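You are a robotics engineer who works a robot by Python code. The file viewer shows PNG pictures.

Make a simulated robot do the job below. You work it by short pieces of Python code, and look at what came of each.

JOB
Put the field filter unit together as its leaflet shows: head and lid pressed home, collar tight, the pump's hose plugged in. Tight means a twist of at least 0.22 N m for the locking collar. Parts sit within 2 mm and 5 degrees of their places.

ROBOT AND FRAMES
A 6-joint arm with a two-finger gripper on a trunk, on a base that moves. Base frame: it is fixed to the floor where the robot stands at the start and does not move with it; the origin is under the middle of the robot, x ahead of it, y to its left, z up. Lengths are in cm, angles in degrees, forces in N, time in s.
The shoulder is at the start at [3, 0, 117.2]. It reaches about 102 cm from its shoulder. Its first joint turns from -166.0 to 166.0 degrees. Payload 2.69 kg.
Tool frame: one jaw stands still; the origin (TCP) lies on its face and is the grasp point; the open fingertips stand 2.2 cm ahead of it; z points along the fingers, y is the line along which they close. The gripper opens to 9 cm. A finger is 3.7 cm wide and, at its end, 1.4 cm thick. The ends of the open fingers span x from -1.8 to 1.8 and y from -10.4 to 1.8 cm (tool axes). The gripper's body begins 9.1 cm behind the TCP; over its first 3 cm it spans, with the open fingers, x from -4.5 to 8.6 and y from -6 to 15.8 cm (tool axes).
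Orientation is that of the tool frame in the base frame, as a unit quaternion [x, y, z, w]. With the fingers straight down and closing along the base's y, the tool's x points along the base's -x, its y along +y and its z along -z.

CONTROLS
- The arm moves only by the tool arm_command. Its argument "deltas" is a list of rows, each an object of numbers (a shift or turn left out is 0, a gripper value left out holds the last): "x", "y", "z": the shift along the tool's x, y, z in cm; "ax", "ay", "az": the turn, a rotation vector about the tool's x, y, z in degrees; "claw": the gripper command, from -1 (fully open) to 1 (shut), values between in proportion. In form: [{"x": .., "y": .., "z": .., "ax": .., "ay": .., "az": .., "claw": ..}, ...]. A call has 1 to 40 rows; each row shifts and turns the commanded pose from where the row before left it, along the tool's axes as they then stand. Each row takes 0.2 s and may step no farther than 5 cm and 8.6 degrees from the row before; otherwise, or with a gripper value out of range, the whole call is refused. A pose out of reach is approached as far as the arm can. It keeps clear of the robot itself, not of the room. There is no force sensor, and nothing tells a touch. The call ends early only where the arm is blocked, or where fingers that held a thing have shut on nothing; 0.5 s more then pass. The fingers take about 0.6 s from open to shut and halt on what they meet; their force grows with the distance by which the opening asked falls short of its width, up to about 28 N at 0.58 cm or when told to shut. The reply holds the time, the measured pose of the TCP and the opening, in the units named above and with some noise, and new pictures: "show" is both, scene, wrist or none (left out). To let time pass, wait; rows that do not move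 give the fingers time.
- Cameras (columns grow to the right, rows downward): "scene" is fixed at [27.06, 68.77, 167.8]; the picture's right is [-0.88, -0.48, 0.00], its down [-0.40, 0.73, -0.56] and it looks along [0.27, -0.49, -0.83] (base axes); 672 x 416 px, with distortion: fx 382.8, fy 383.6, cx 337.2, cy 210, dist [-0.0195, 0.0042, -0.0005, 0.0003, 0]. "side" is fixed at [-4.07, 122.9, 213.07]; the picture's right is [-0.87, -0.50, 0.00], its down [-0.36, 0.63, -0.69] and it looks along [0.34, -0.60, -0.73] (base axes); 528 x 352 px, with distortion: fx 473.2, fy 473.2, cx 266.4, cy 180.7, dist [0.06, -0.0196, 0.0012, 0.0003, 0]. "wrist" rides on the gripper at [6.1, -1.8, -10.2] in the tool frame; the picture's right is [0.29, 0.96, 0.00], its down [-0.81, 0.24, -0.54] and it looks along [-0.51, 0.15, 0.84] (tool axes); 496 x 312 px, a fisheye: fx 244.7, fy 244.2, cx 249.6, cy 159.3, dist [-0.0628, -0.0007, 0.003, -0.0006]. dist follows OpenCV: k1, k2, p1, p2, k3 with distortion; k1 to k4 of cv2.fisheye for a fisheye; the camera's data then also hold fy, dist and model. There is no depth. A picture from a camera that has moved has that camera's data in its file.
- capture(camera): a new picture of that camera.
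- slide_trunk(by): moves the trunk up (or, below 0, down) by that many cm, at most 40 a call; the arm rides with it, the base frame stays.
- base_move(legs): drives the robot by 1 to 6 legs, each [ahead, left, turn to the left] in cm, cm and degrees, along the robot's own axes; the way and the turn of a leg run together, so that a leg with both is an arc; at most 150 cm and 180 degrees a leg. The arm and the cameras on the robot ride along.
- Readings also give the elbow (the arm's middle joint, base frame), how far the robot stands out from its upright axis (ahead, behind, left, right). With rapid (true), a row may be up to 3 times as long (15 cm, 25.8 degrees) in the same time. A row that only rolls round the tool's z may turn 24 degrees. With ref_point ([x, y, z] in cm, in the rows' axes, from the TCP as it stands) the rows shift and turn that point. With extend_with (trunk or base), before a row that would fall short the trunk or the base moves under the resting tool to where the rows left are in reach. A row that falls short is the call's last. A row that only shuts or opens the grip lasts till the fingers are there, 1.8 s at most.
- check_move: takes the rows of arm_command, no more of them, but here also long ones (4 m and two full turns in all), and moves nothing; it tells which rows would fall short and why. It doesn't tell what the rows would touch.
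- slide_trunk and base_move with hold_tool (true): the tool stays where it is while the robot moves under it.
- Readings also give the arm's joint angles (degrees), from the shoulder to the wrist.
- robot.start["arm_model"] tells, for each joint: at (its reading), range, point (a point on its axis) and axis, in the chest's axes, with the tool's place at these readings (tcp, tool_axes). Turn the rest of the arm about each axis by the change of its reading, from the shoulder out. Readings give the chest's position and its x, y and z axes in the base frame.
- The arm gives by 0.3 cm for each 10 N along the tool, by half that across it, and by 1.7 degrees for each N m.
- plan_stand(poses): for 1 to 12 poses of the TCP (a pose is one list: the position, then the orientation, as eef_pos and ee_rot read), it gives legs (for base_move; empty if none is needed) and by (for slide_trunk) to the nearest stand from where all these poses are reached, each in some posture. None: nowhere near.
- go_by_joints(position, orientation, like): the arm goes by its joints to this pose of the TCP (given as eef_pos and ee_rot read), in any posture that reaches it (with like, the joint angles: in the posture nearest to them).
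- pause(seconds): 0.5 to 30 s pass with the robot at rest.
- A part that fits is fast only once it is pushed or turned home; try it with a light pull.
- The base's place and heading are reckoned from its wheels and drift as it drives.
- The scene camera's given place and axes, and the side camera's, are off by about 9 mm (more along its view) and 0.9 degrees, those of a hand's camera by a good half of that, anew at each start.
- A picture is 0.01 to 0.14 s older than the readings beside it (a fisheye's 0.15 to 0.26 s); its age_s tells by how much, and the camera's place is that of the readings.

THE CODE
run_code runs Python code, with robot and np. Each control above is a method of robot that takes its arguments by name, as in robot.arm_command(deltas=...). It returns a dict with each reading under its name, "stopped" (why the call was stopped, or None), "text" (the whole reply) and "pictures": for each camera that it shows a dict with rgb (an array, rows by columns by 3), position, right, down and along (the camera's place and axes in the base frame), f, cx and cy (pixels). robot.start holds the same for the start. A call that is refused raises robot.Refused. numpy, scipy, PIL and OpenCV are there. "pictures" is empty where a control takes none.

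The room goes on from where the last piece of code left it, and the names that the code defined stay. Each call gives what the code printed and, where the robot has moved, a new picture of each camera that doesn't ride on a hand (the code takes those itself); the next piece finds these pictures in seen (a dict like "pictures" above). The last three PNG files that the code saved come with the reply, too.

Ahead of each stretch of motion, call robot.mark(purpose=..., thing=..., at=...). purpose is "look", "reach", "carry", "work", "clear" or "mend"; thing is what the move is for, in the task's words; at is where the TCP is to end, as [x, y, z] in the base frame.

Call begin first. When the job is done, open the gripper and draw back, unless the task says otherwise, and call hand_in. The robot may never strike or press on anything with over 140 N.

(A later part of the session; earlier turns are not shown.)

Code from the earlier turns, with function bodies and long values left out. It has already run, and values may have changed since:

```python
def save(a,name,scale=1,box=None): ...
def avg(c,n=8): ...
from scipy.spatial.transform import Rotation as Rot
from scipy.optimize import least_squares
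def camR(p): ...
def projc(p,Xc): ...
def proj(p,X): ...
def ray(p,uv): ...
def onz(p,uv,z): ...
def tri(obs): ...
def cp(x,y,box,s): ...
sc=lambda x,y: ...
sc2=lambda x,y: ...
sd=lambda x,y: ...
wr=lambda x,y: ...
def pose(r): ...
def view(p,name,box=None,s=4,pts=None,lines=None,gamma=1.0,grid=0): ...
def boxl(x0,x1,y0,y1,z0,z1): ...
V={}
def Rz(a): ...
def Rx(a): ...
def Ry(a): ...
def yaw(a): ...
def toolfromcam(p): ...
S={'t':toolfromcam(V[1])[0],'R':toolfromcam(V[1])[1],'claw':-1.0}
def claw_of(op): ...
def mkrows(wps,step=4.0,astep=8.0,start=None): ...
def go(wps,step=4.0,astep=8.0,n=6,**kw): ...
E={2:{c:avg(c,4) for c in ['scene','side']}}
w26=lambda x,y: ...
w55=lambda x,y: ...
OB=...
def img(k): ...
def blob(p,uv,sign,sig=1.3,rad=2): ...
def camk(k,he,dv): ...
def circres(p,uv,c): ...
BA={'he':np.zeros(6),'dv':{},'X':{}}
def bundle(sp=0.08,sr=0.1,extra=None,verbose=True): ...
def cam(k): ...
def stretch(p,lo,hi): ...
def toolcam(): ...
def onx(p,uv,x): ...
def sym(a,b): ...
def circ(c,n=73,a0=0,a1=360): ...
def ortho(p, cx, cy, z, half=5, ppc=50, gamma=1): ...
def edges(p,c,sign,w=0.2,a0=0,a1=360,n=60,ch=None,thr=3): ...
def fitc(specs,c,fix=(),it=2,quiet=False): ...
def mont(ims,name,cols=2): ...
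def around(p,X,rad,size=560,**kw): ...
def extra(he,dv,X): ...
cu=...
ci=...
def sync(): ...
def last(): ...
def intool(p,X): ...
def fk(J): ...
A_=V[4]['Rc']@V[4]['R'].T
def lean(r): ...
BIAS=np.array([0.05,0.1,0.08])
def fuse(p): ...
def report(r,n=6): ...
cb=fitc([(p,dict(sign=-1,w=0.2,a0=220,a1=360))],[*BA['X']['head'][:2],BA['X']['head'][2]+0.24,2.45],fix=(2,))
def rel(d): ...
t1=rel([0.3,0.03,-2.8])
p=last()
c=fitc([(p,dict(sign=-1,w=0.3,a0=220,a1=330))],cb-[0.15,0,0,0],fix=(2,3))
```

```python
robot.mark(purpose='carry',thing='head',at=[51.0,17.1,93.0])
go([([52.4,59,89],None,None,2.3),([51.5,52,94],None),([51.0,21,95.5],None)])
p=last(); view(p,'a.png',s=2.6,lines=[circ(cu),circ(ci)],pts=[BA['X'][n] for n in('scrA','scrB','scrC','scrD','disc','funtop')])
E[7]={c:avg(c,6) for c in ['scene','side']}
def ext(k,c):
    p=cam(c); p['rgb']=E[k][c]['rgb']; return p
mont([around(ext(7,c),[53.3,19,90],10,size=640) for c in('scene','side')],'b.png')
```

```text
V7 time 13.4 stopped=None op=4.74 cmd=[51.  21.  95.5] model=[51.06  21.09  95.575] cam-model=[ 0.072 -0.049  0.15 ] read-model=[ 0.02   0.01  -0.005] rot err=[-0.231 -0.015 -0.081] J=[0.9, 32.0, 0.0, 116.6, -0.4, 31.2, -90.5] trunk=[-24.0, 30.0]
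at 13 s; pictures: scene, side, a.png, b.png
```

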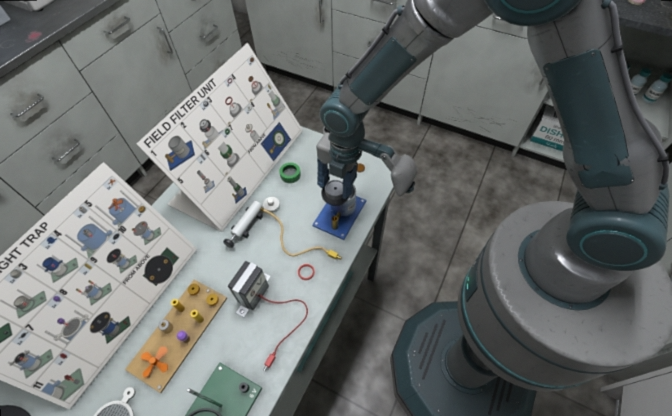

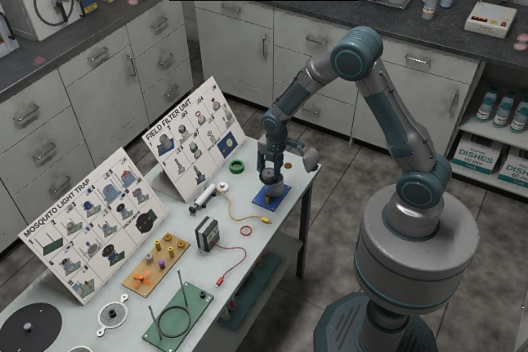

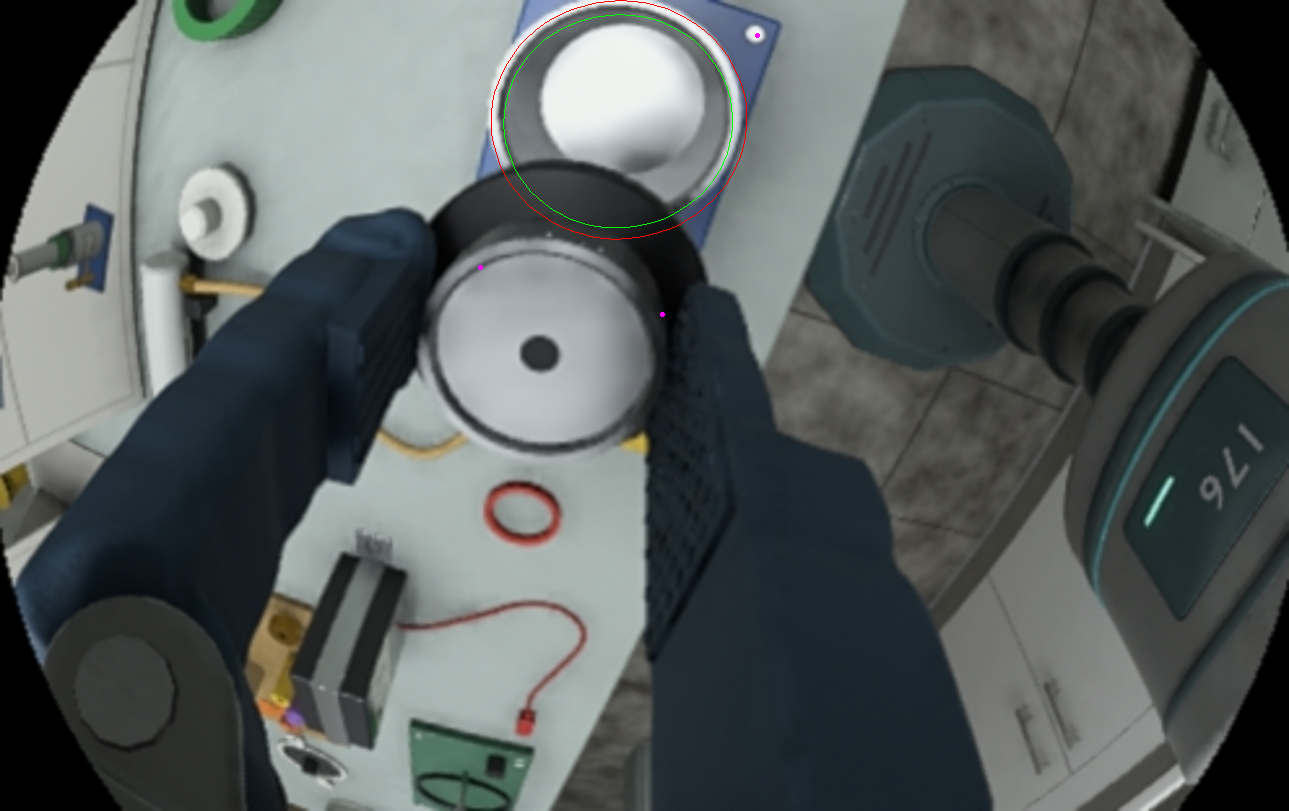

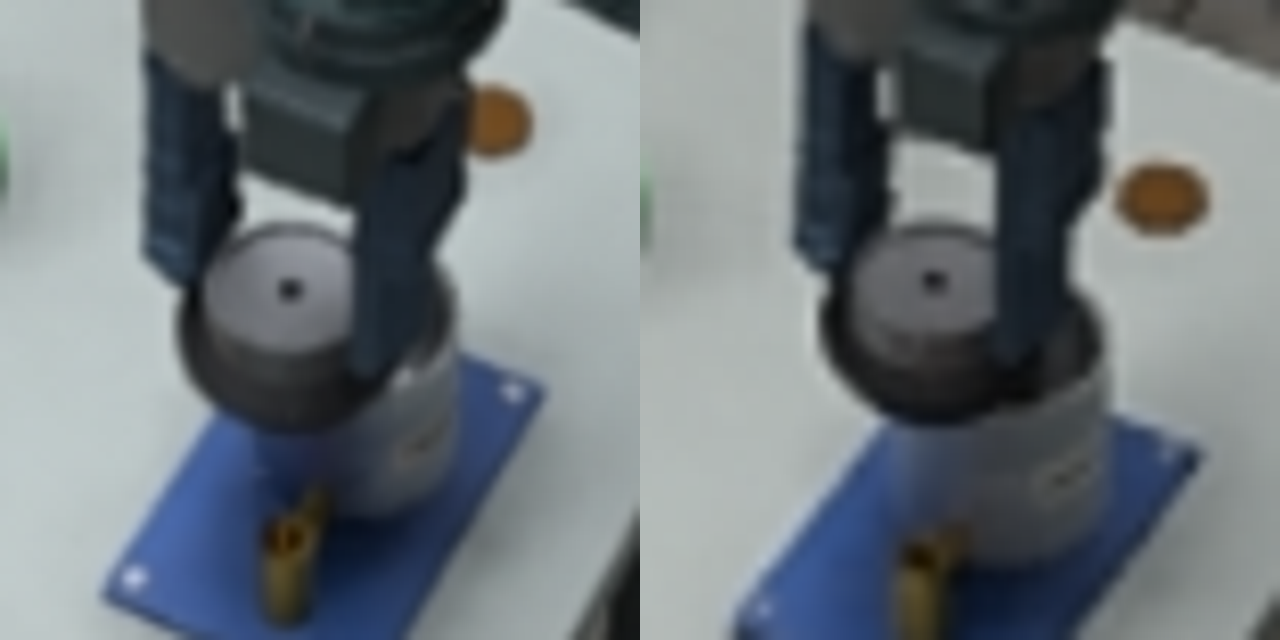

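```python
def ringc(k):
    p=cam(k); z=BA['X']['ring'][2]
    a=fitc([(p,dict(sign=1,w=0.3))],[*BA['X']['ring'],2.08],fix=(2,),quiet=True); b=fitc([(p,dict(sign=-1,w=0.3))],[*BA['X']['ring'],1.6],fix=(2,),quiet=True)
    return proj(p,(a[:3]+b[:3])/2)[0]
OB[7]=dict(scrA=blob(V[7],w26(755,34),1,2.3),ring=ringc(7),gs1=blob(V[7],w26(424,733),1,1.2,1))
for k in (0,1,2,3,'scene','side'): OB[k]['ring']=ringc(k)
for k,a0,a1 in((1,0,360),(2,0,360),(7,140,400)):
    p=cam(k); c=fitc([(p,dict(sign=-1,w=0.25,a0=a0,a1=a1))],cu,fix=(2,)); OB[k]['cup']=proj(p,c[:3])[0]
for k in (0,'scene','side'):
    p=cam(k); c=fitc([(p,dict(sign=1,w=0.35))],ci,fix=(2,)); OB[k]['cup']=proj(p,c[:3])[0]
del OB[7]['gs1']
bundle(sp=0.08,sr=0.15,extra=extra)
p=last(); cu=fitc([(p,dict(sign=-1,w=0.2,a0=140,a1=400))],[*BA['X']['cup'],3.42],fix=(2,)); print('cup in tool',intool(p,cu[:3]))
def tcam(k):
    q=toolcam(); q['rgb']=V[k]['rgb']; return q
q=tcam(7)
h1=fitc([(q,dict(sign=1,w=0.15))],[-0.1,-2.33,0.65,0.37],fix=(2,))
h2=fitc([(tcam(6),dict(sign=0,w=0.12,a0=-50,a1=50)),(q,dict(sign=0,w=0.1,a0=140,a1=250))],[-0.1,-2.33,0.4,2.41],fix=(2,))
h3=fitc([(tcam(6),dict(sign=1,w=0.3,a0=-45,a1=55))],[-0.1,-2.33,3.0,3.4],fix=(2,3))
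mont([around(p,cu[:3],4.5,size=640,lines=[circ(cu)]),around(q,[0,-2.3,1],4,size=640,lines=[circ(h1),circ(h2),circ(h3)],gamma=0.6)],'a.png')
```

```text
[53.382 17.12  88.449  3.448] n [60] med res 0.15
[53.34  17.088 88.449  3.441] n [37] med res 0.12
[53.481 17.024 88.449  3.397] n [44] med res 0.16
[53.353 17.09  88.41   3.047] n [60] med res 0.09
[53.373 17.125 88.41   3.011] n [60] med res 0.06
[53.344 17.197 88.41   3.026] n [60] med res 0.16

cost 37.084716822285614 236 he [-0.488 -0.096  0.252 -0.022 -0.198 -0.086] sd [0.104 0.097 0.138 0.12  0.141 0.159]
0 [-0.228  0.057 -0.032 -0.082 -0.046 -0.024] {}
1 [-0.029 -0.007  0.059  0.041 -0.018  0.01 ] {'head': [-0.5, -0.0], 'sp2': [0.5, 0.2]}
2 [ 0.086  0.019 -0.058 -0.012 -0.112  0.066] {}
3 [ 0.042  0.013 -0.047  0.075  0.032 -0.014] {'gs1': [-0.3, 0.8]}
4 [ 0.018 -0.036 -0.003 -0.078  0.01  -0.091] {}
scene [ 0.204  0.486  0.337  0.844 -0.247 -1.171] {'scrC': [-0.5, -0.1]}
side [-0.217 -0.278  0.955  0.365 -0.128 -0.137] {}
5 [-0.065  0.003  0.021 -0.084  0.014 -0.089] {}
7 [-0.043  0.004  0.019  0.007  0.009  0.134] {}
cup [53.442 17.15  88.323] [0.083 0.084 0.184]
disc [55.546  2.212 80.446] [0.108 0.104 0.225]
fl1 [-25.509  92.178  -4.162] [6.944 3.509 9.174]
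funtop [65.203  1.737 91.321] [0.12  0.117 0.206]
gs1 [57.917 66.611 81.897] [0.134 0.14  0.179]
gs2 [57.899 85.075 82.557] [0.2   0.775 0.448]
gs3 [49.245 84.759 82.531] [0.197 0.708 0.418]
gsock [50.959 67.34  83.463] [0.131 0.138 0.18 ]
head [54.953 59.872 84.037] [0.118 0.122 0.172]
nut1 [68.613 55.112 82.701] [0.134 0.128 0.175]
nut2 [74.246 55.111 82.708] [0.156 0.139 0.177]
ring [52.96  38.465 80.631] [0.093 0.098 0.176]
scrA [49.571 13.049 81.277] [0.088 0.083 0.184]
scrB [57.408 13.056 81.281] [0.098 0.092 0.184]
scrC [57.374 25.284 81.277] [0.094 0.093 0.183]
scrD [49.545 25.287 81.282] [0.086 0.086 0.183]
sock [52.43  23.889 85.282] [0.083 0.086 0.182]
sp1 [68.609 60.044 85.799] [0.139 0.135 0.168]
sp2 [74.205 60.039 85.791] [0.152 0.144 0.17 ]
ws1 [71.405 53.546 81.408] [0.147 0.133 0.193]
ws2 [67.339 75.536 81.41 ] [0.167 0.168 0.192]
[53.447 17.147 88.323  3.425] n [46] med res 0.12
cup in tool [ 3.912 -2.411  7.316]
[-0.167 -2.327  0.65   0.38 ] n [60] med res 0.14
[-0.181 -2.314  0.4    2.385] n [60, 52] med res 0.23
[-0.241 -2.349  3.     3.4  ] n [60] med res 0.49
at 13 s; pictures: a.png
```

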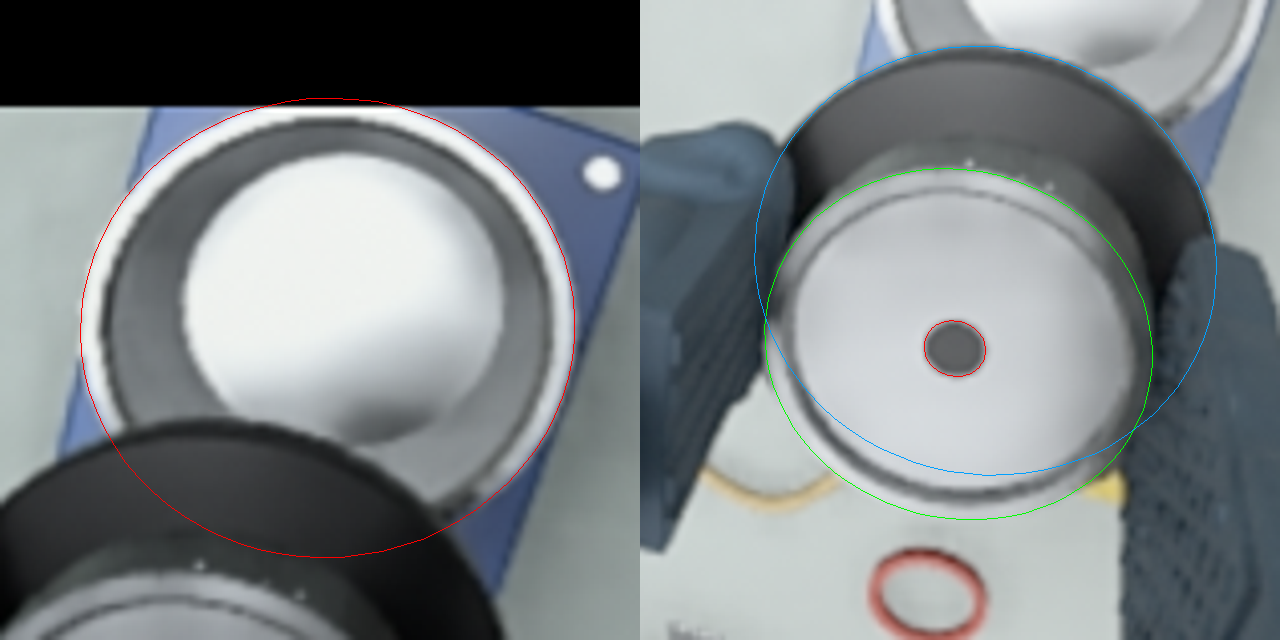

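```python
def inworld(p,x): return p['tt']+p['Rt']@np.array(x,float)
d=cu[:3]+[0,0,0.5]-inworld(p,[-0.19,-2.33,4.35]); print(d)
go([(rel(d),None,None,2.5)])
p=last(); c=fitc([(p,dict(sign=-1,w=0.2,a0=225,a1=320))],cu,fix=(2,3)); print('cup in tool',intool(p,c[:3]))
view(p,'a.png',(120,10,340,200),5.5,lines=[circ(cu)],pts=[BA['X'][n] for n in('scrA','scrB')],gamma=0.7)
E[8]={c:avg(c,6) for c in ['scene','side']}
mont([around(ext(8,c),[53.3,17,89],7,size=640,lines=[circ(cu)],gamma=0.7) for c in('scene','side')],'b.png')
```

```text
[ 0.085 -4.113 -2.45 ]
V8 time 14.4 stopped=None op=4.74 cmd=[51.085 16.887 93.05 ] model=[51.135 16.977 93.129] cam-model=[-0.018 -0.113  0.067] read-model=[-0.145 -0.027 -0.099] rot err=[-0.12  -0.045 -0.18 ] J=[5.8, 35.2, 0.0, 116.2, -0.4, 28.4, -95.4] trunk=[-24.0, 30.0]
[53.44  17.255 88.323  3.425] n [37] med res 0.17
cup in tool [-0.318 -2.303  4.821]
at 14 s; pictures: scene, side, a.png, b.png
```

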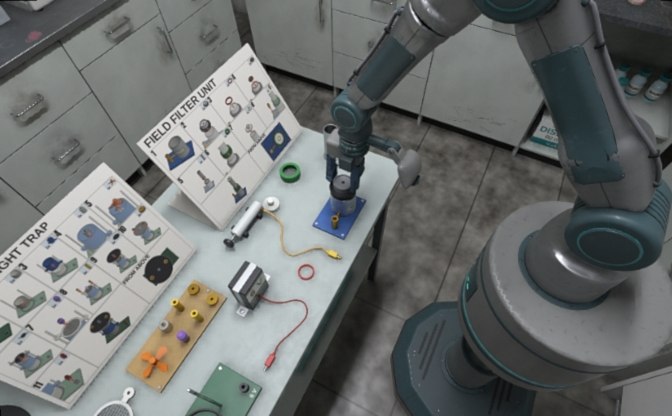

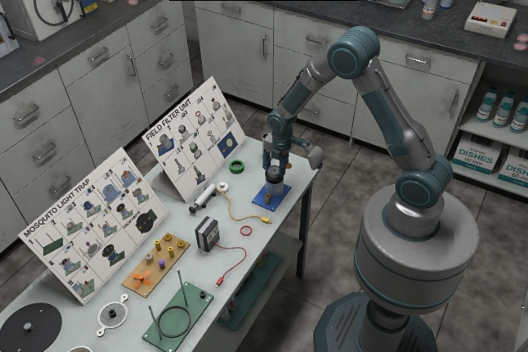

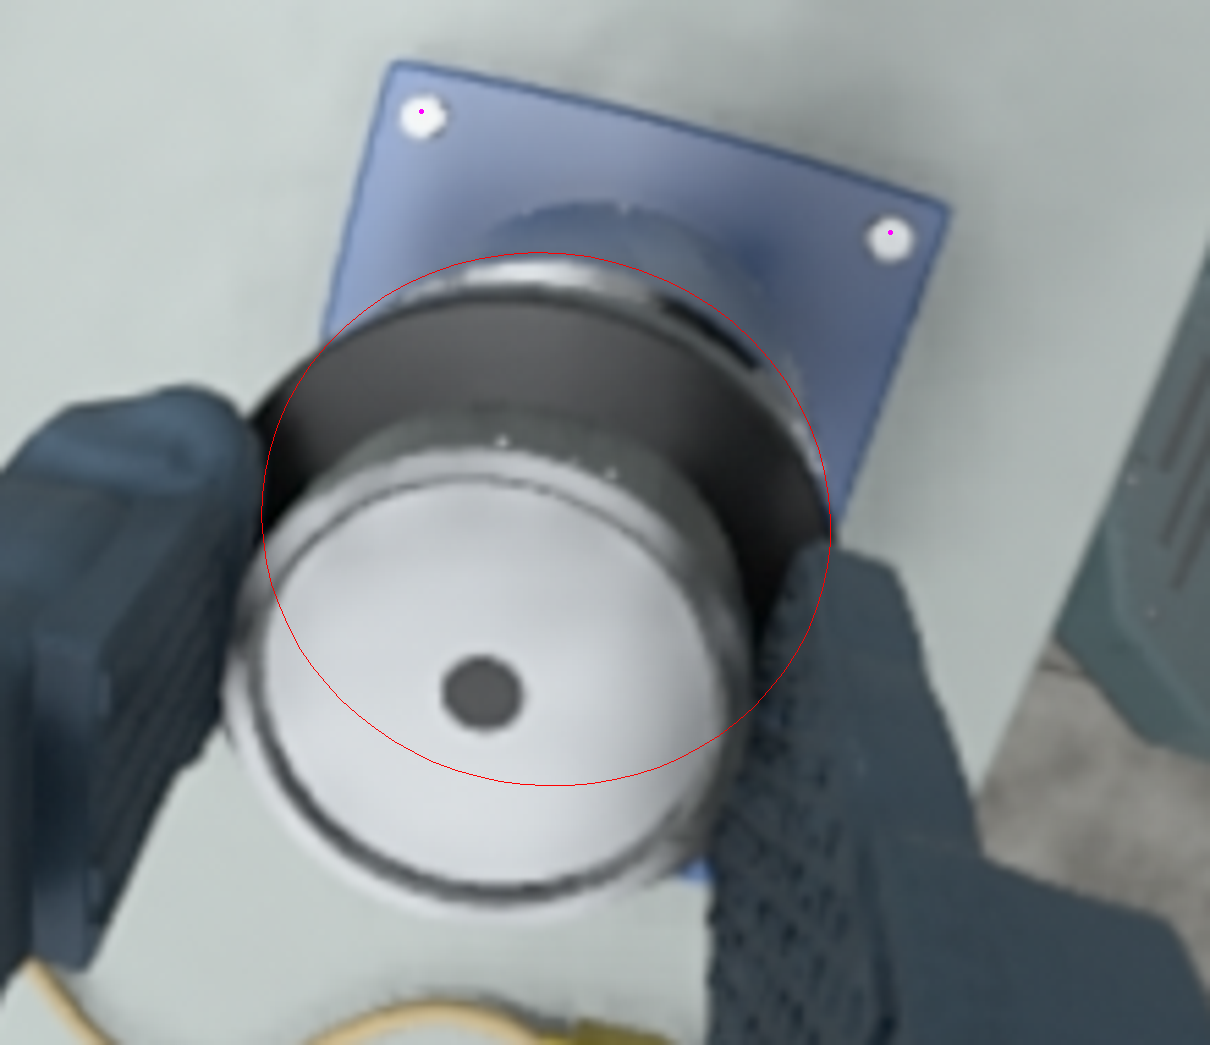

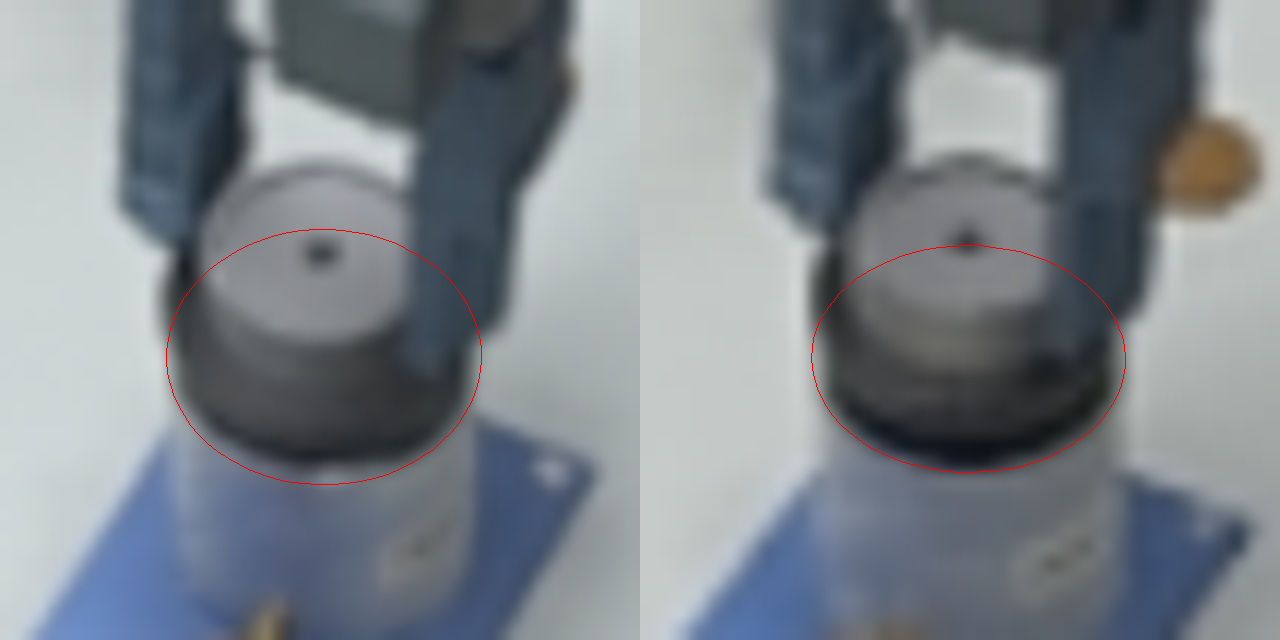

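```python
def locate(k=None,names=('scrA','scrB','scrC','scrD'),extra_obs=None,sp=0.5,rad=4,quiet=False):
    k=k or max(V); p0=camk(k,BA['he'],np.zeros(6)); obs={}
    for n in names:
        X=BA['X'][n]; u=proj(p0,X)[0]
        if not(4<u[0]<491 and 4<u[1]<307): continue
        sg=0.36*245/np.linalg.norm(X-p0['position'])*0.58
        obs[n]=blob(p0,u,1,sg,rad)
    if extra_obs: obs.update(extra_obs)
    def f(d):
        p=camk(k,BA['he'],d); return np.r_[np.concatenate([(proj(p,BA['X'][n])[0]-u)/0.15 for n,u in obs.items()]),d[:3]/sp,d[3:]/0.12]
    s=least_squares(f,np.zeros(6)); BA['dv'][k]=s.x; p=cam(k); V[k]['obs']=obs
    if not quiet: print('located',p['tt'],'minus model',p['tt']-V[k]['tm'],'res',(s.fun[:-6]*0.15).round(2))
    return p
p=locate(8,('scrA','scrB')); print(inworld(p,[-0.19,-2.33,4.35])-cu[:3])
robot.mark(purpose='work',thing='head',at=[51.1,17.1,91.2])
go([(rel([-0.02,0.11,-0.35]),None),(rel([-0.02,0.11,-1.85]),None,None,0.5)])
p=locate(None,('scrA','scrB')); print(inworld(p,[-0.19,-2.33,3.0])-cu[:3])
fitc([(tcam(9),dict(sign=1,w=0.2))],h1,fix=(2,))
def extm(name,X,rad,lines=None,gamma=0.7,n=6):
    k=max(V); E[k]={c:avg(c,n) for c in ['scene','side']}
    mont([around(ext(k,c),X,rad,size=640,lines=lines,gamma=gamma) for c in('scene','side')],name)
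view(p,'a.png',(120,10,340,200),5,gamma=0.7); extm('b.png',[53.3,17,89],7,[circ(cu)])
```

```text
located [51.165 16.868 93.043] minus model [ 0.03  -0.109 -0.086] res [ 0.01 -0.02 -0.    0.02]
[ 0.052 -0.104  0.372]
V9 time 15.6 stopped=None op=4.74 cmd=[51.065 16.997 91.2  ] model=[50.924 16.951 91.379] cam-model=[ 0.039 -0.276  0.742] read-model=[ 0.096 -0.321  0.701] rot err=[-0.128 -1.217 -0.617] J=[6.0, 36.3, 0.0, 116.7, -0.2, 25.7, -95.3] trunk=[-24.0, 30.0]
located [51.043 16.712 92.207] minus model [ 0.119 -0.239  0.828] res [ 0.03 -0.06 -0.03  0.06]
[-0.008 -0.275  0.934]
[-0.172 -2.329  0.65   0.385] n [60] med res 0.17
at 16 s; pictures: scene, side, a.png, b.png
```

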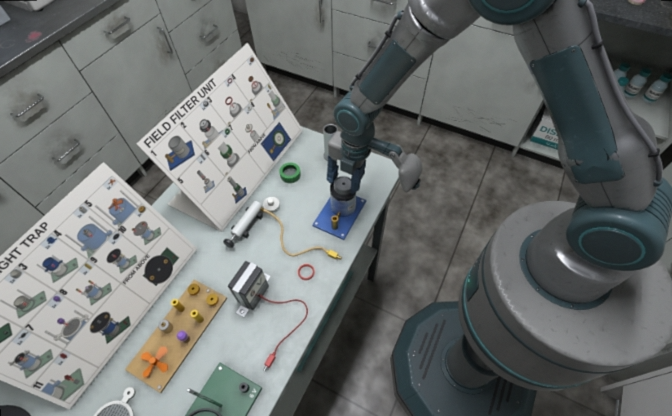

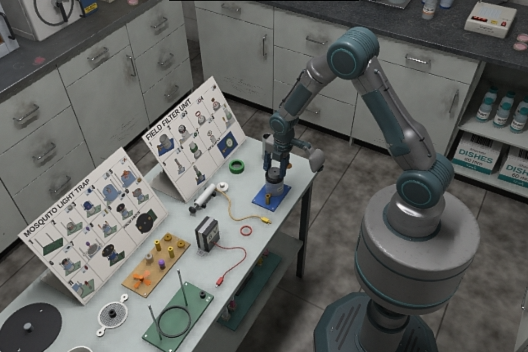

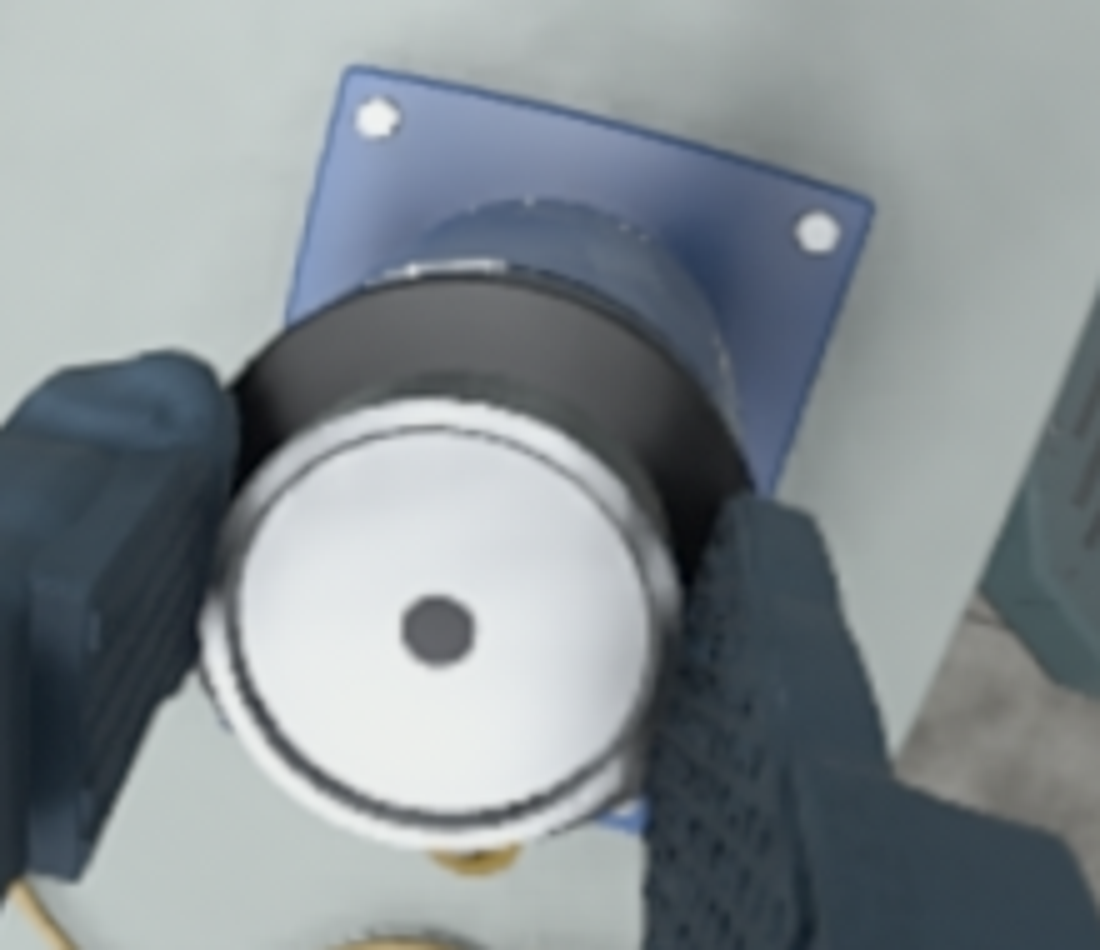

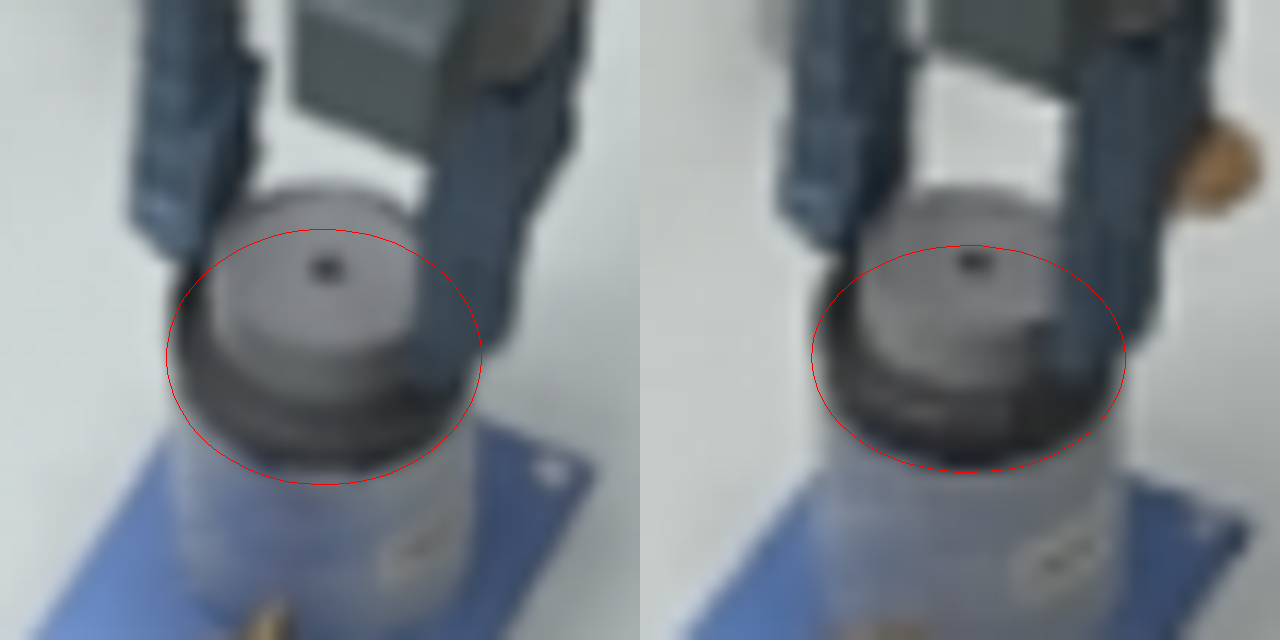

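```python
p=cam(9)
def tc2w(p,c): return circ(c)@p['Rt'].T+p['tt']
m1=view(p,None,(160,40,290,130),10,lines=[circ(cu),tc2w(p,[-0.19,-2.33,3.0,3.4]),tc2w(p,[-0.19,-2.33,2.4,3.4]),circ([cu[0],cu[1],81.15,3.42])],gamma=0.6)
m1.save('a.png')
p8=cam(8)
view(p8,'b.png',(160,40,290,130),10,lines=[circ(cu),tc2w(p8,[-0.19,-2.33,3.0,3.4]),tc2w(p8,[-0.19,-2.33,2.4,3.4]),circ([cu[0],cu[1],81.15,3.42])],gamma=0.6)
for k in(7,8,9):
    for c in('scene','side'):
        e=ext(k,c); X=inworld(cam(k),h1[:3]); u=proj(e,X)[0]; b=blob(e,u,-1,1.2,2); print(k,c,b-u,onz(e,b,X[2])-X, 'scrC',blob(e,proj(e,BA['X']['scrC'])[0],1,1.0,1))
```

```text
7 scene [-0.5   1.35] [-0.078  0.407  0.   ] scrC [316.084 223.029]
7 side [-0.45  1.15] [-0.141  0.57   0.   ] scrC [254.962 200.203]
8 scene [-0.3   1.55] [-0.152  0.466  0.   ] scrC [316.034 222.979]
8 side [-0.25  1.05] [-0.18  0.51  0.  ] scrC [254.812 200.103]
9 scene [-0.4   1.25] [-0.087  0.396  0.   ] scrC [316.034 222.979]
9 side [ 0.1 -2. ] [ 0.464 -0.911  0.   ] scrC [254.812 200.103]
at 16 s; pictures: a.png, b.png
```

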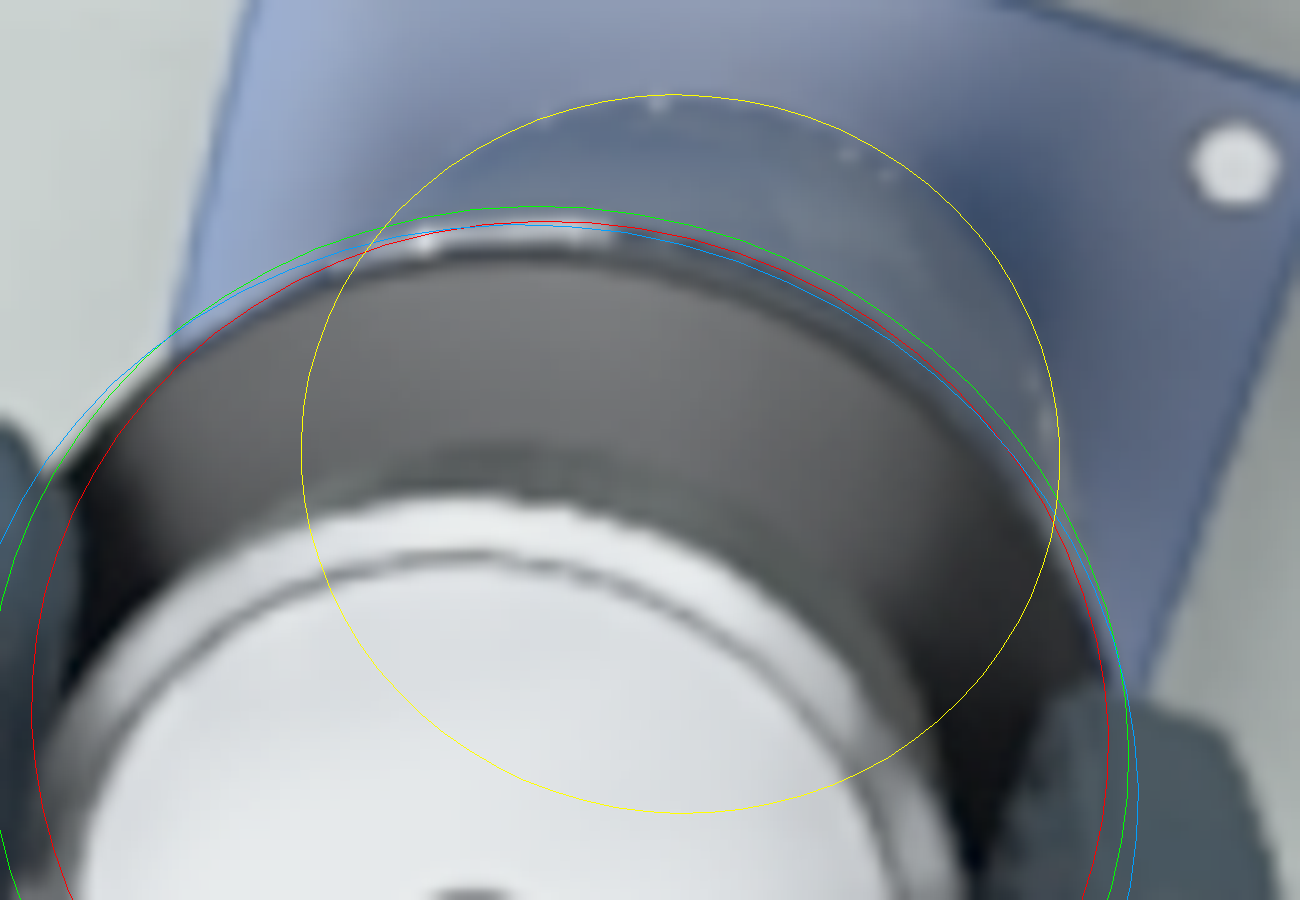

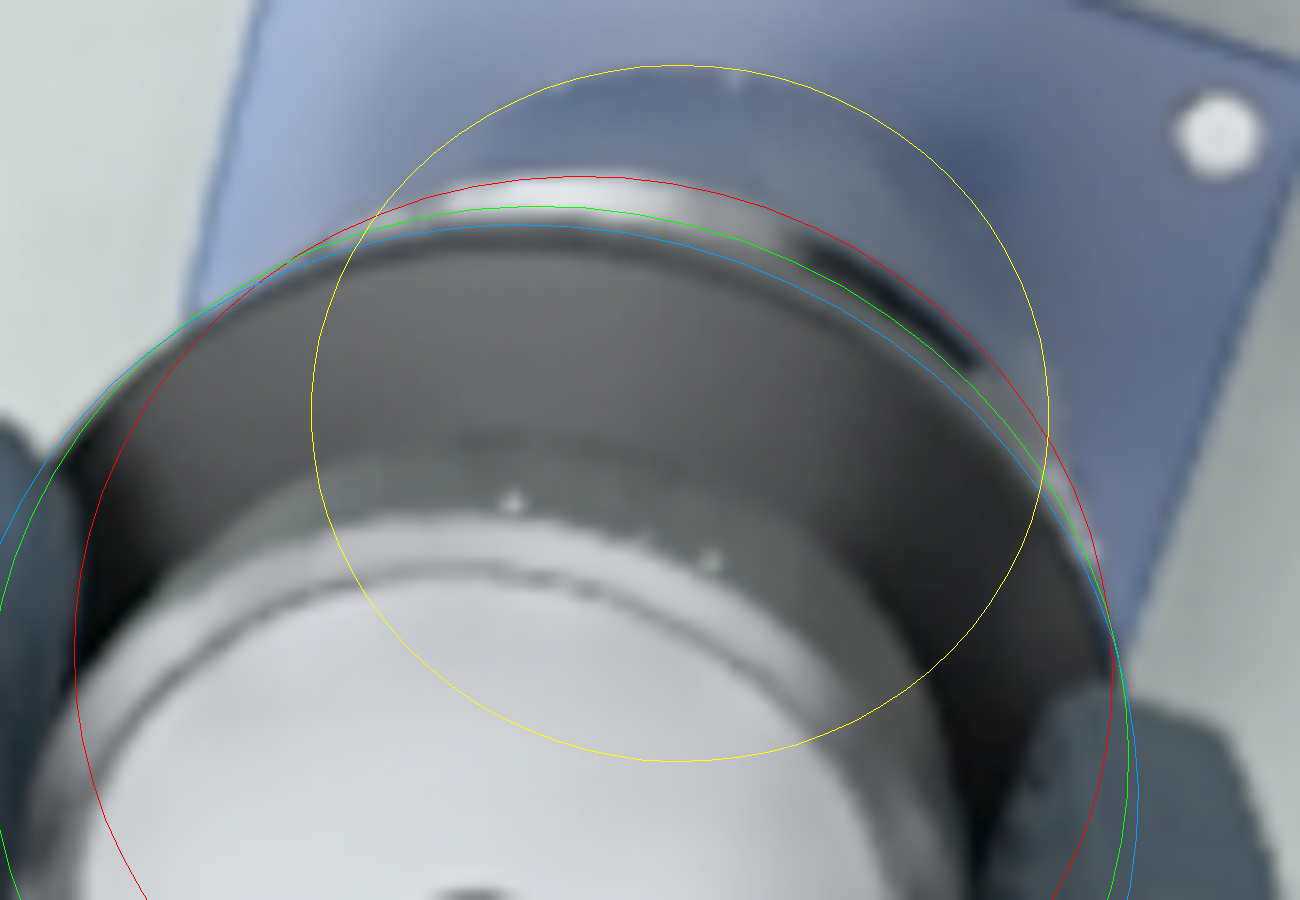

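```python
OB[6]=dict(gs1=blob(V[6],w26(406,493),1,2.8),nut1=blob(V[6],w26(113,61),-1,2),sp1=blob(V[6],w26(34,272),-1,2),gs2=blob(V[6],w26(408,764),1,1.2),gs3=blob(V[6],w26(576,799),1,1.2))
OB[8]=dict(V[8]['obs'])
HOB={}
for k in(7,8):
    for c in('scene','side'):
        e=ext(k,c); X=inworld(cam(k),h1[:3]); HOB[k,c]=blob(e,proj(e,X)[0]+[-.3,1.2],-1,1.2,1)
HOLE=proj(tcam(7),h1[:3])[0]
extra0=extra
def extra1(he,dv,X):
    p6=camk(6,he,dv[6]); ht=intool(p6,onz(p6,HOLE,X['head'][2])); BA['ht']=ht
    r=[(proj(camk(c,he,dv[c]),inworld(camk(k,he,dv[k]),ht))[0]-u)/0.2 for (k,c),u in HOB.items()]
    return np.r_[extra0(he,dv,X),np.concatenate(r)]
bundle(sp=0.08,sr=0.15,extra=extra1); print(BA['ht'],extra1(BA['he'],BA['dv'],BA['X'])[-8:]*.2)
mont([view(V[k],None,(155,50,280,185),5,gamma=0.6) for k in(6,7,8,9)],'a.png')
```

```text
cost 44.88363332053307 270 he [-0.479 -0.062  0.264  0.019 -0.128 -0.003] sd [0.095 0.083 0.138 0.113 0.131 0.131]
0 [-0.259  0.15   0.041 -0.202 -0.076 -0.017] {}
1 [-0.029 -0.009  0.076  0.015 -0.042 -0.   ] {'head': [-0.6, -0.1], 'sp2': [0.5, 0.4]}
2 [ 0.094  0.023 -0.059  0.004 -0.117  0.065] {}
3 [ 0.042  0.023 -0.053  0.073  0.017 -0.024] {'gs1': [-0.3, 0.9]}
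4 [ 0.048 -0.02  -0.018 -0.054  0.017 -0.036] {}
scene [ 0.074  0.55   0.488  0.84  -0.293 -1.181] {'scrC': [-0.5, -0.1]}
side [-0.49  -0.038  1.336  0.366 -0.152 -0.123] {}
5 [-0.022  0.04  -0.028 -0.126  0.022 -0.059] {}
7 [-0.043  0.035  0.016  0.004  0.077  0.121] {}
6 [-0.073 -0.067  0.124  0.032  0.004 -0.08 ] {}
8 [-0.005 -0.036 -0.074 -0.059 -0.041  0.018] {}
cup [53.41  17.14  88.386] [0.074 0.077 0.17 ]
disc [55.487  2.214 80.56 ] [0.093 0.091 0.207]
fl1 [-25.892  92.352  -4.942] [6.765 3.413 8.95 ]
funtop [65.123  1.746 91.438] [0.101 0.098 0.192]
gs1 [57.965 66.648 81.79 ] [0.109 0.118 0.167]
gs2 [58.008 85.61  82.179] [0.153 0.518 0.305]
gs3 [49.177 85.513 82.021] [0.158 0.503 0.301]
gsock [50.973 67.386 83.352] [0.11  0.118 0.171]
head [54.985 59.918 83.881] [0.098 0.103 0.156]
nut1 [68.689 55.118 82.587] [0.112 0.107 0.164]
nut2 [74.356 55.109 82.594] [0.131 0.117 0.166]
ring [52.96  38.439 80.602] [0.084 0.089 0.164]
scrA [49.534 13.052 81.32 ] [0.079 0.075 0.168]
scrB [57.361 13.045 81.322] [0.085 0.08  0.169]
scrC [57.346 25.251 81.317] [0.084 0.084 0.168]
scrD [49.524 25.265 81.321] [0.08  0.081 0.168]
sock [52.409 23.868 85.318] [0.076 0.08  0.169]
sp1 [68.677 60.057 85.711] [0.114 0.112 0.159]
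sp2 [74.294 60.055 85.702] [0.125 0.12  0.16 ]
ws1 [71.503 53.539 81.288] [0.124 0.112 0.181]
ws2 [67.418 75.608 81.29 ] [0.135 0.139 0.18 ]
[-0.296 -2.32   0.947] [ 0.062  0.059  0.12  -0.109 -0.053 -0.148 -0.028 -0.02 ]
at 16 s; pictures: a.png
```

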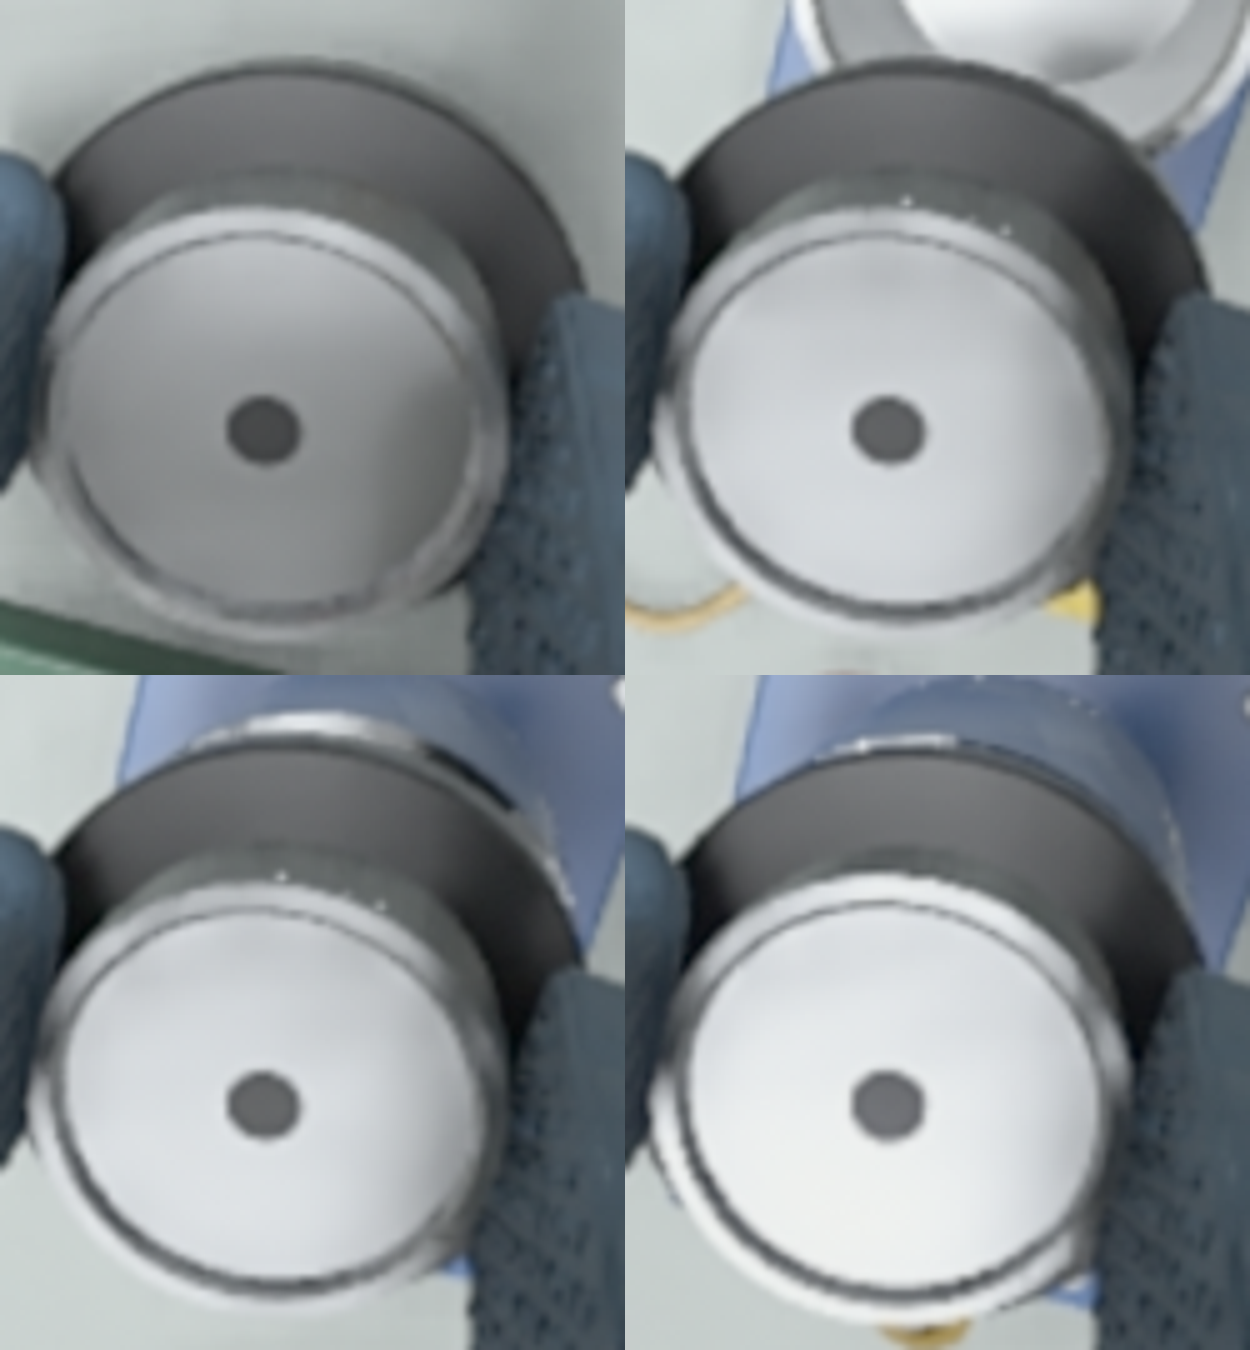

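```python
def reframe(p,o,Rm):
    # camera expressed in an object's frame (origin o, axes Rm in p's frame)
    q=dict(p); q['position']=(p['position']-o)@Rm; q['right'],q['down'],q['along']=(Rm.T@camR(p)).T; return q
H0=BA['X']['head']
def hv(k): return reframe(cam(k),H0,np.eye(3))
print('boss'); m_b=fitc([(hv(k),dict(sign=-1,w=0.15,a0=215,a1=345)) for k in(3,4,5,6)]+[(hv(k),dict(sign=-1,w=0.15,a0=60,a1=120,n=20)) for k in(3,4,6)],[0,0,0.24,2.43],fix=(0,1))
print('recess'); m_r=fitc([(hv(k),dict(sign=1,w=0.12,a0=215,a1=345)) for k in(4,5,6)]+[(hv(k),dict(sign=1,w=0.12,a0=30,a1=120)) for k in(4,5,6)],[0,0,m_b[2],2.15],fix=(0,1))
print('recess floor'); m_f=fitc([(hv(k),dict(sign=-1,w=0.15,a0=30,a1=120)) for k in(4,5,6)],[0,0,0,2.1],fix=(0,1,2))
print('flange low'); m_l=fitc([(hv(k),dict(sign=1,w=0.25,a0=215,a1=320)) for k in(3,4,5,6)],[0,0,-2.3,3.4],fix=(0,1))
print('flange top'); m_t=fitc([(hv(k),dict(sign=-1,w=0.2,a0=240,a1=300,thr=1)) for k in(3,4,5,6)],[0,0,-1.7,3.35],fix=(0,1))
def fitpose(p,o,Rm,specs,it=3,prior=None):
    o=np.array(o,float)
    for _ in range(it):
        q=reframe(p,o,Rm); ed=[(np.array(c,float),edges(q,c,**kw)) for c,kw in specs]; ed=[e for e in ed if len(e[1])>1]
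        def f(x):
            q=reframe(p,o+x[:3],Rm@Rot.from_rotvec([x[3],x[4],0],degrees=True).as_matrix())
            return np.concatenate([circres(q,uv,c) for c,uv in ed]+([prior(o+x[:3])] if prior else []))
        s=least_squares(f,np.zeros(5),loss='cauchy',f_scale=0.3); o=o+s.x[:3]; Rm=Rm@Rot.from_rotvec([s.x[3],s.x[4],0],degrees=True).as_matrix()
    print('pose',o,'tilt',Rot.from_matrix(Rm).as_rotvec(degrees=True),[len(e[1]) for e in ed],np.median(np.abs(s.fun)).round(2))
    return o,Rm
HS=[([0,0,0,0.385],dict(sign=1,w=0.2,n=30)),(m_b,dict(sign=-1,w=0.2,a0=230,a1=320,n=30)),(m_r,dict(sign=1,w=0.13,a0=220,a1=330,n=30)),(m_r,dict(sign=1,w=0.2,a0=20,a1=140,n=30)),(m_l,dict(sign=1,w=0.25,a0=215,a1=315,n=40))]
ims=[]
for k,t_ in((8,0),(9,5)):
    p=locate(k,('scrA','scrB')); o,Rm=fitpose(p,inworld(p,BA['ht']),Rx(t_),HS); print(intool(p,o),'bottom centre - cup',o+Rm@[0,0,-3.6]-BA['X']['cup'])
    q=reframe(p,o,Rm); ims.append(view(q,None,(155,50,280,185),5,gamma=0.6,lines=[circ(c) for c,_ in HS]))
mont(ims,'a.png')
```

```text
boss
[0.    0.    0.361 2.449] n [58, 60, 60, 60, 20, 20, 20] med res 0.26
recess
[0.    0.    0.272 2.206] n [60, 60, 54, 60, 53, 40] med res 0.32
recess floor
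[0.    0.    0.    2.119] n [60, 60, 58] med res 0.31
flange low
[ 0.     0.    -2.514  3.366] n [58, 60, 60, 60] med res 0.31
flange top
[ 0.     0.    -1.653  3.316] n [60, 60, 60, 60] med res 0.23
located [51.14  16.903 93.078] minus model [ 0.004 -0.074 -0.051] res [ 0.   -0.01 -0.    0.01]
pose [53.444 17.141 92.213] tilt [-0.636 -0.22  -0.001] [30, 29, 27, 30, 40] 0.2
[-0.247 -2.303  0.866] bottom centre - cup [ 0.047 -0.039  0.228]
located [51.018 16.745 92.236] minus model [ 0.094 -0.206  0.857] res [ 0.03 -0.05 -0.03  0.05]
pose [53.349 16.97  91.422] tilt [ 3.531 -1.14  -0.048] [30, 30, 30, 30, 40] 0.19
[-0.25  -2.311  0.863] bottom centre - cup [ 0.01   0.051 -0.556]
at 16 s; pictures: a.png
```

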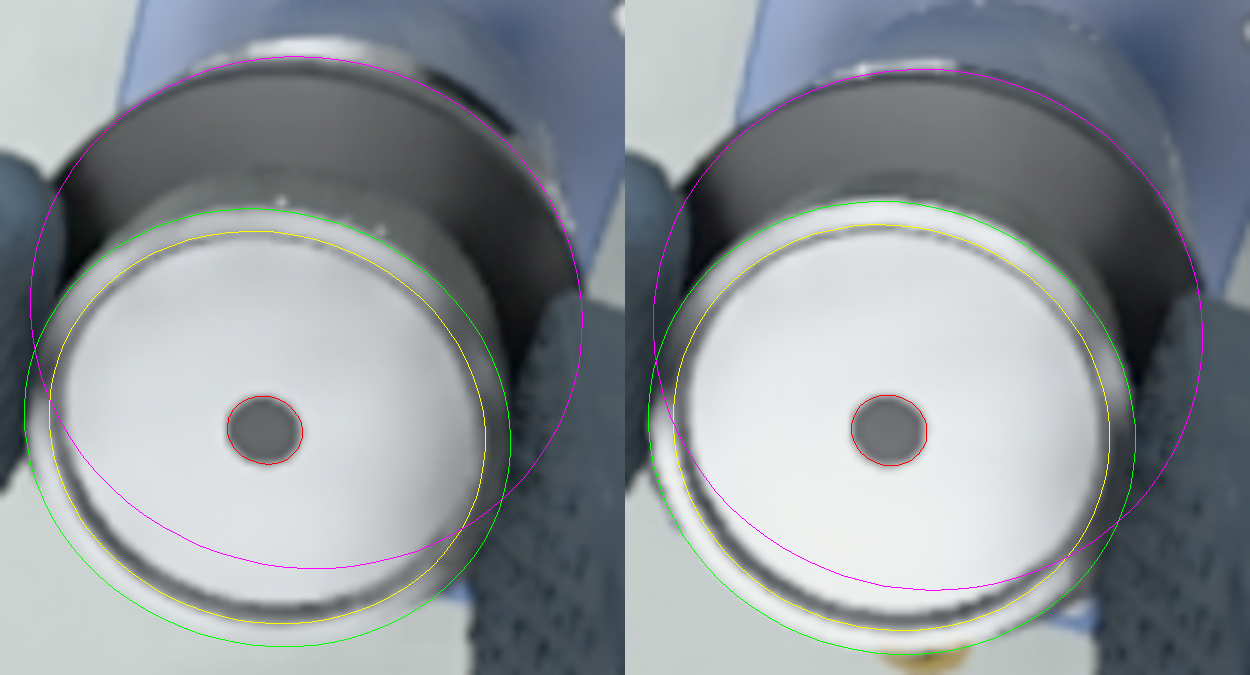

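```python
robot.mark(purpose='mend',thing='head',at=[51.1,16.6,91.9])
go([(rel([0,-0.28,1.12]),None,None,0.6),(rel([-0.02,-0.42,1.1]),None),(rel([-0.02,-0.42,0.65]),None,None,0.25)])
def headpose(t_=3.5):
    p=locate(None,('scrA','scrB')); o,Rm=fitpose(p,inworld(p,[-0.25,-2.31,0.86]),Rx(t_),HS); print(intool(p,o),'bottom centre - cup',o+Rm@[0,0,-3.6]-BA['X']['cup'])
    q=reframe(p,o,Rm); view(q,'a.png',(140,30,300,190),6,gamma=0.6,lines=[circ(c) for c,_ in HS]); return p,o,Rm
p,o,Rm=headpose()
```

```text
V10 time 16.9 stopped=None op=4.74 cmd=[51.045 16.577 91.85 ] model=[51.132 16.64  91.907] cam-model=[-0.121  0.026  0.038] read-model=[-0.192 -0.13   0.053] rot err=[-0.156 -0.272 -0.114] J=[6.2, 36.5, 0.0, 116.4, -0.4, 26.6, -95.7] trunk=[-24.0, 30.0]
located [51.086 16.636 92.104] minus model [-0.046 -0.004  0.197] res [-0.03  0.1   0.02 -0.1 ]
pose [53.4   16.883 91.235] tilt [ 4.252 -0.311 -0.009] [30, 30, 27, 30, 40] 0.2
[-0.258 -2.309  0.878] bottom centre - cup [ 0.009  0.009 -0.741]
at 17 s; pictures: scene, side, a.png
```

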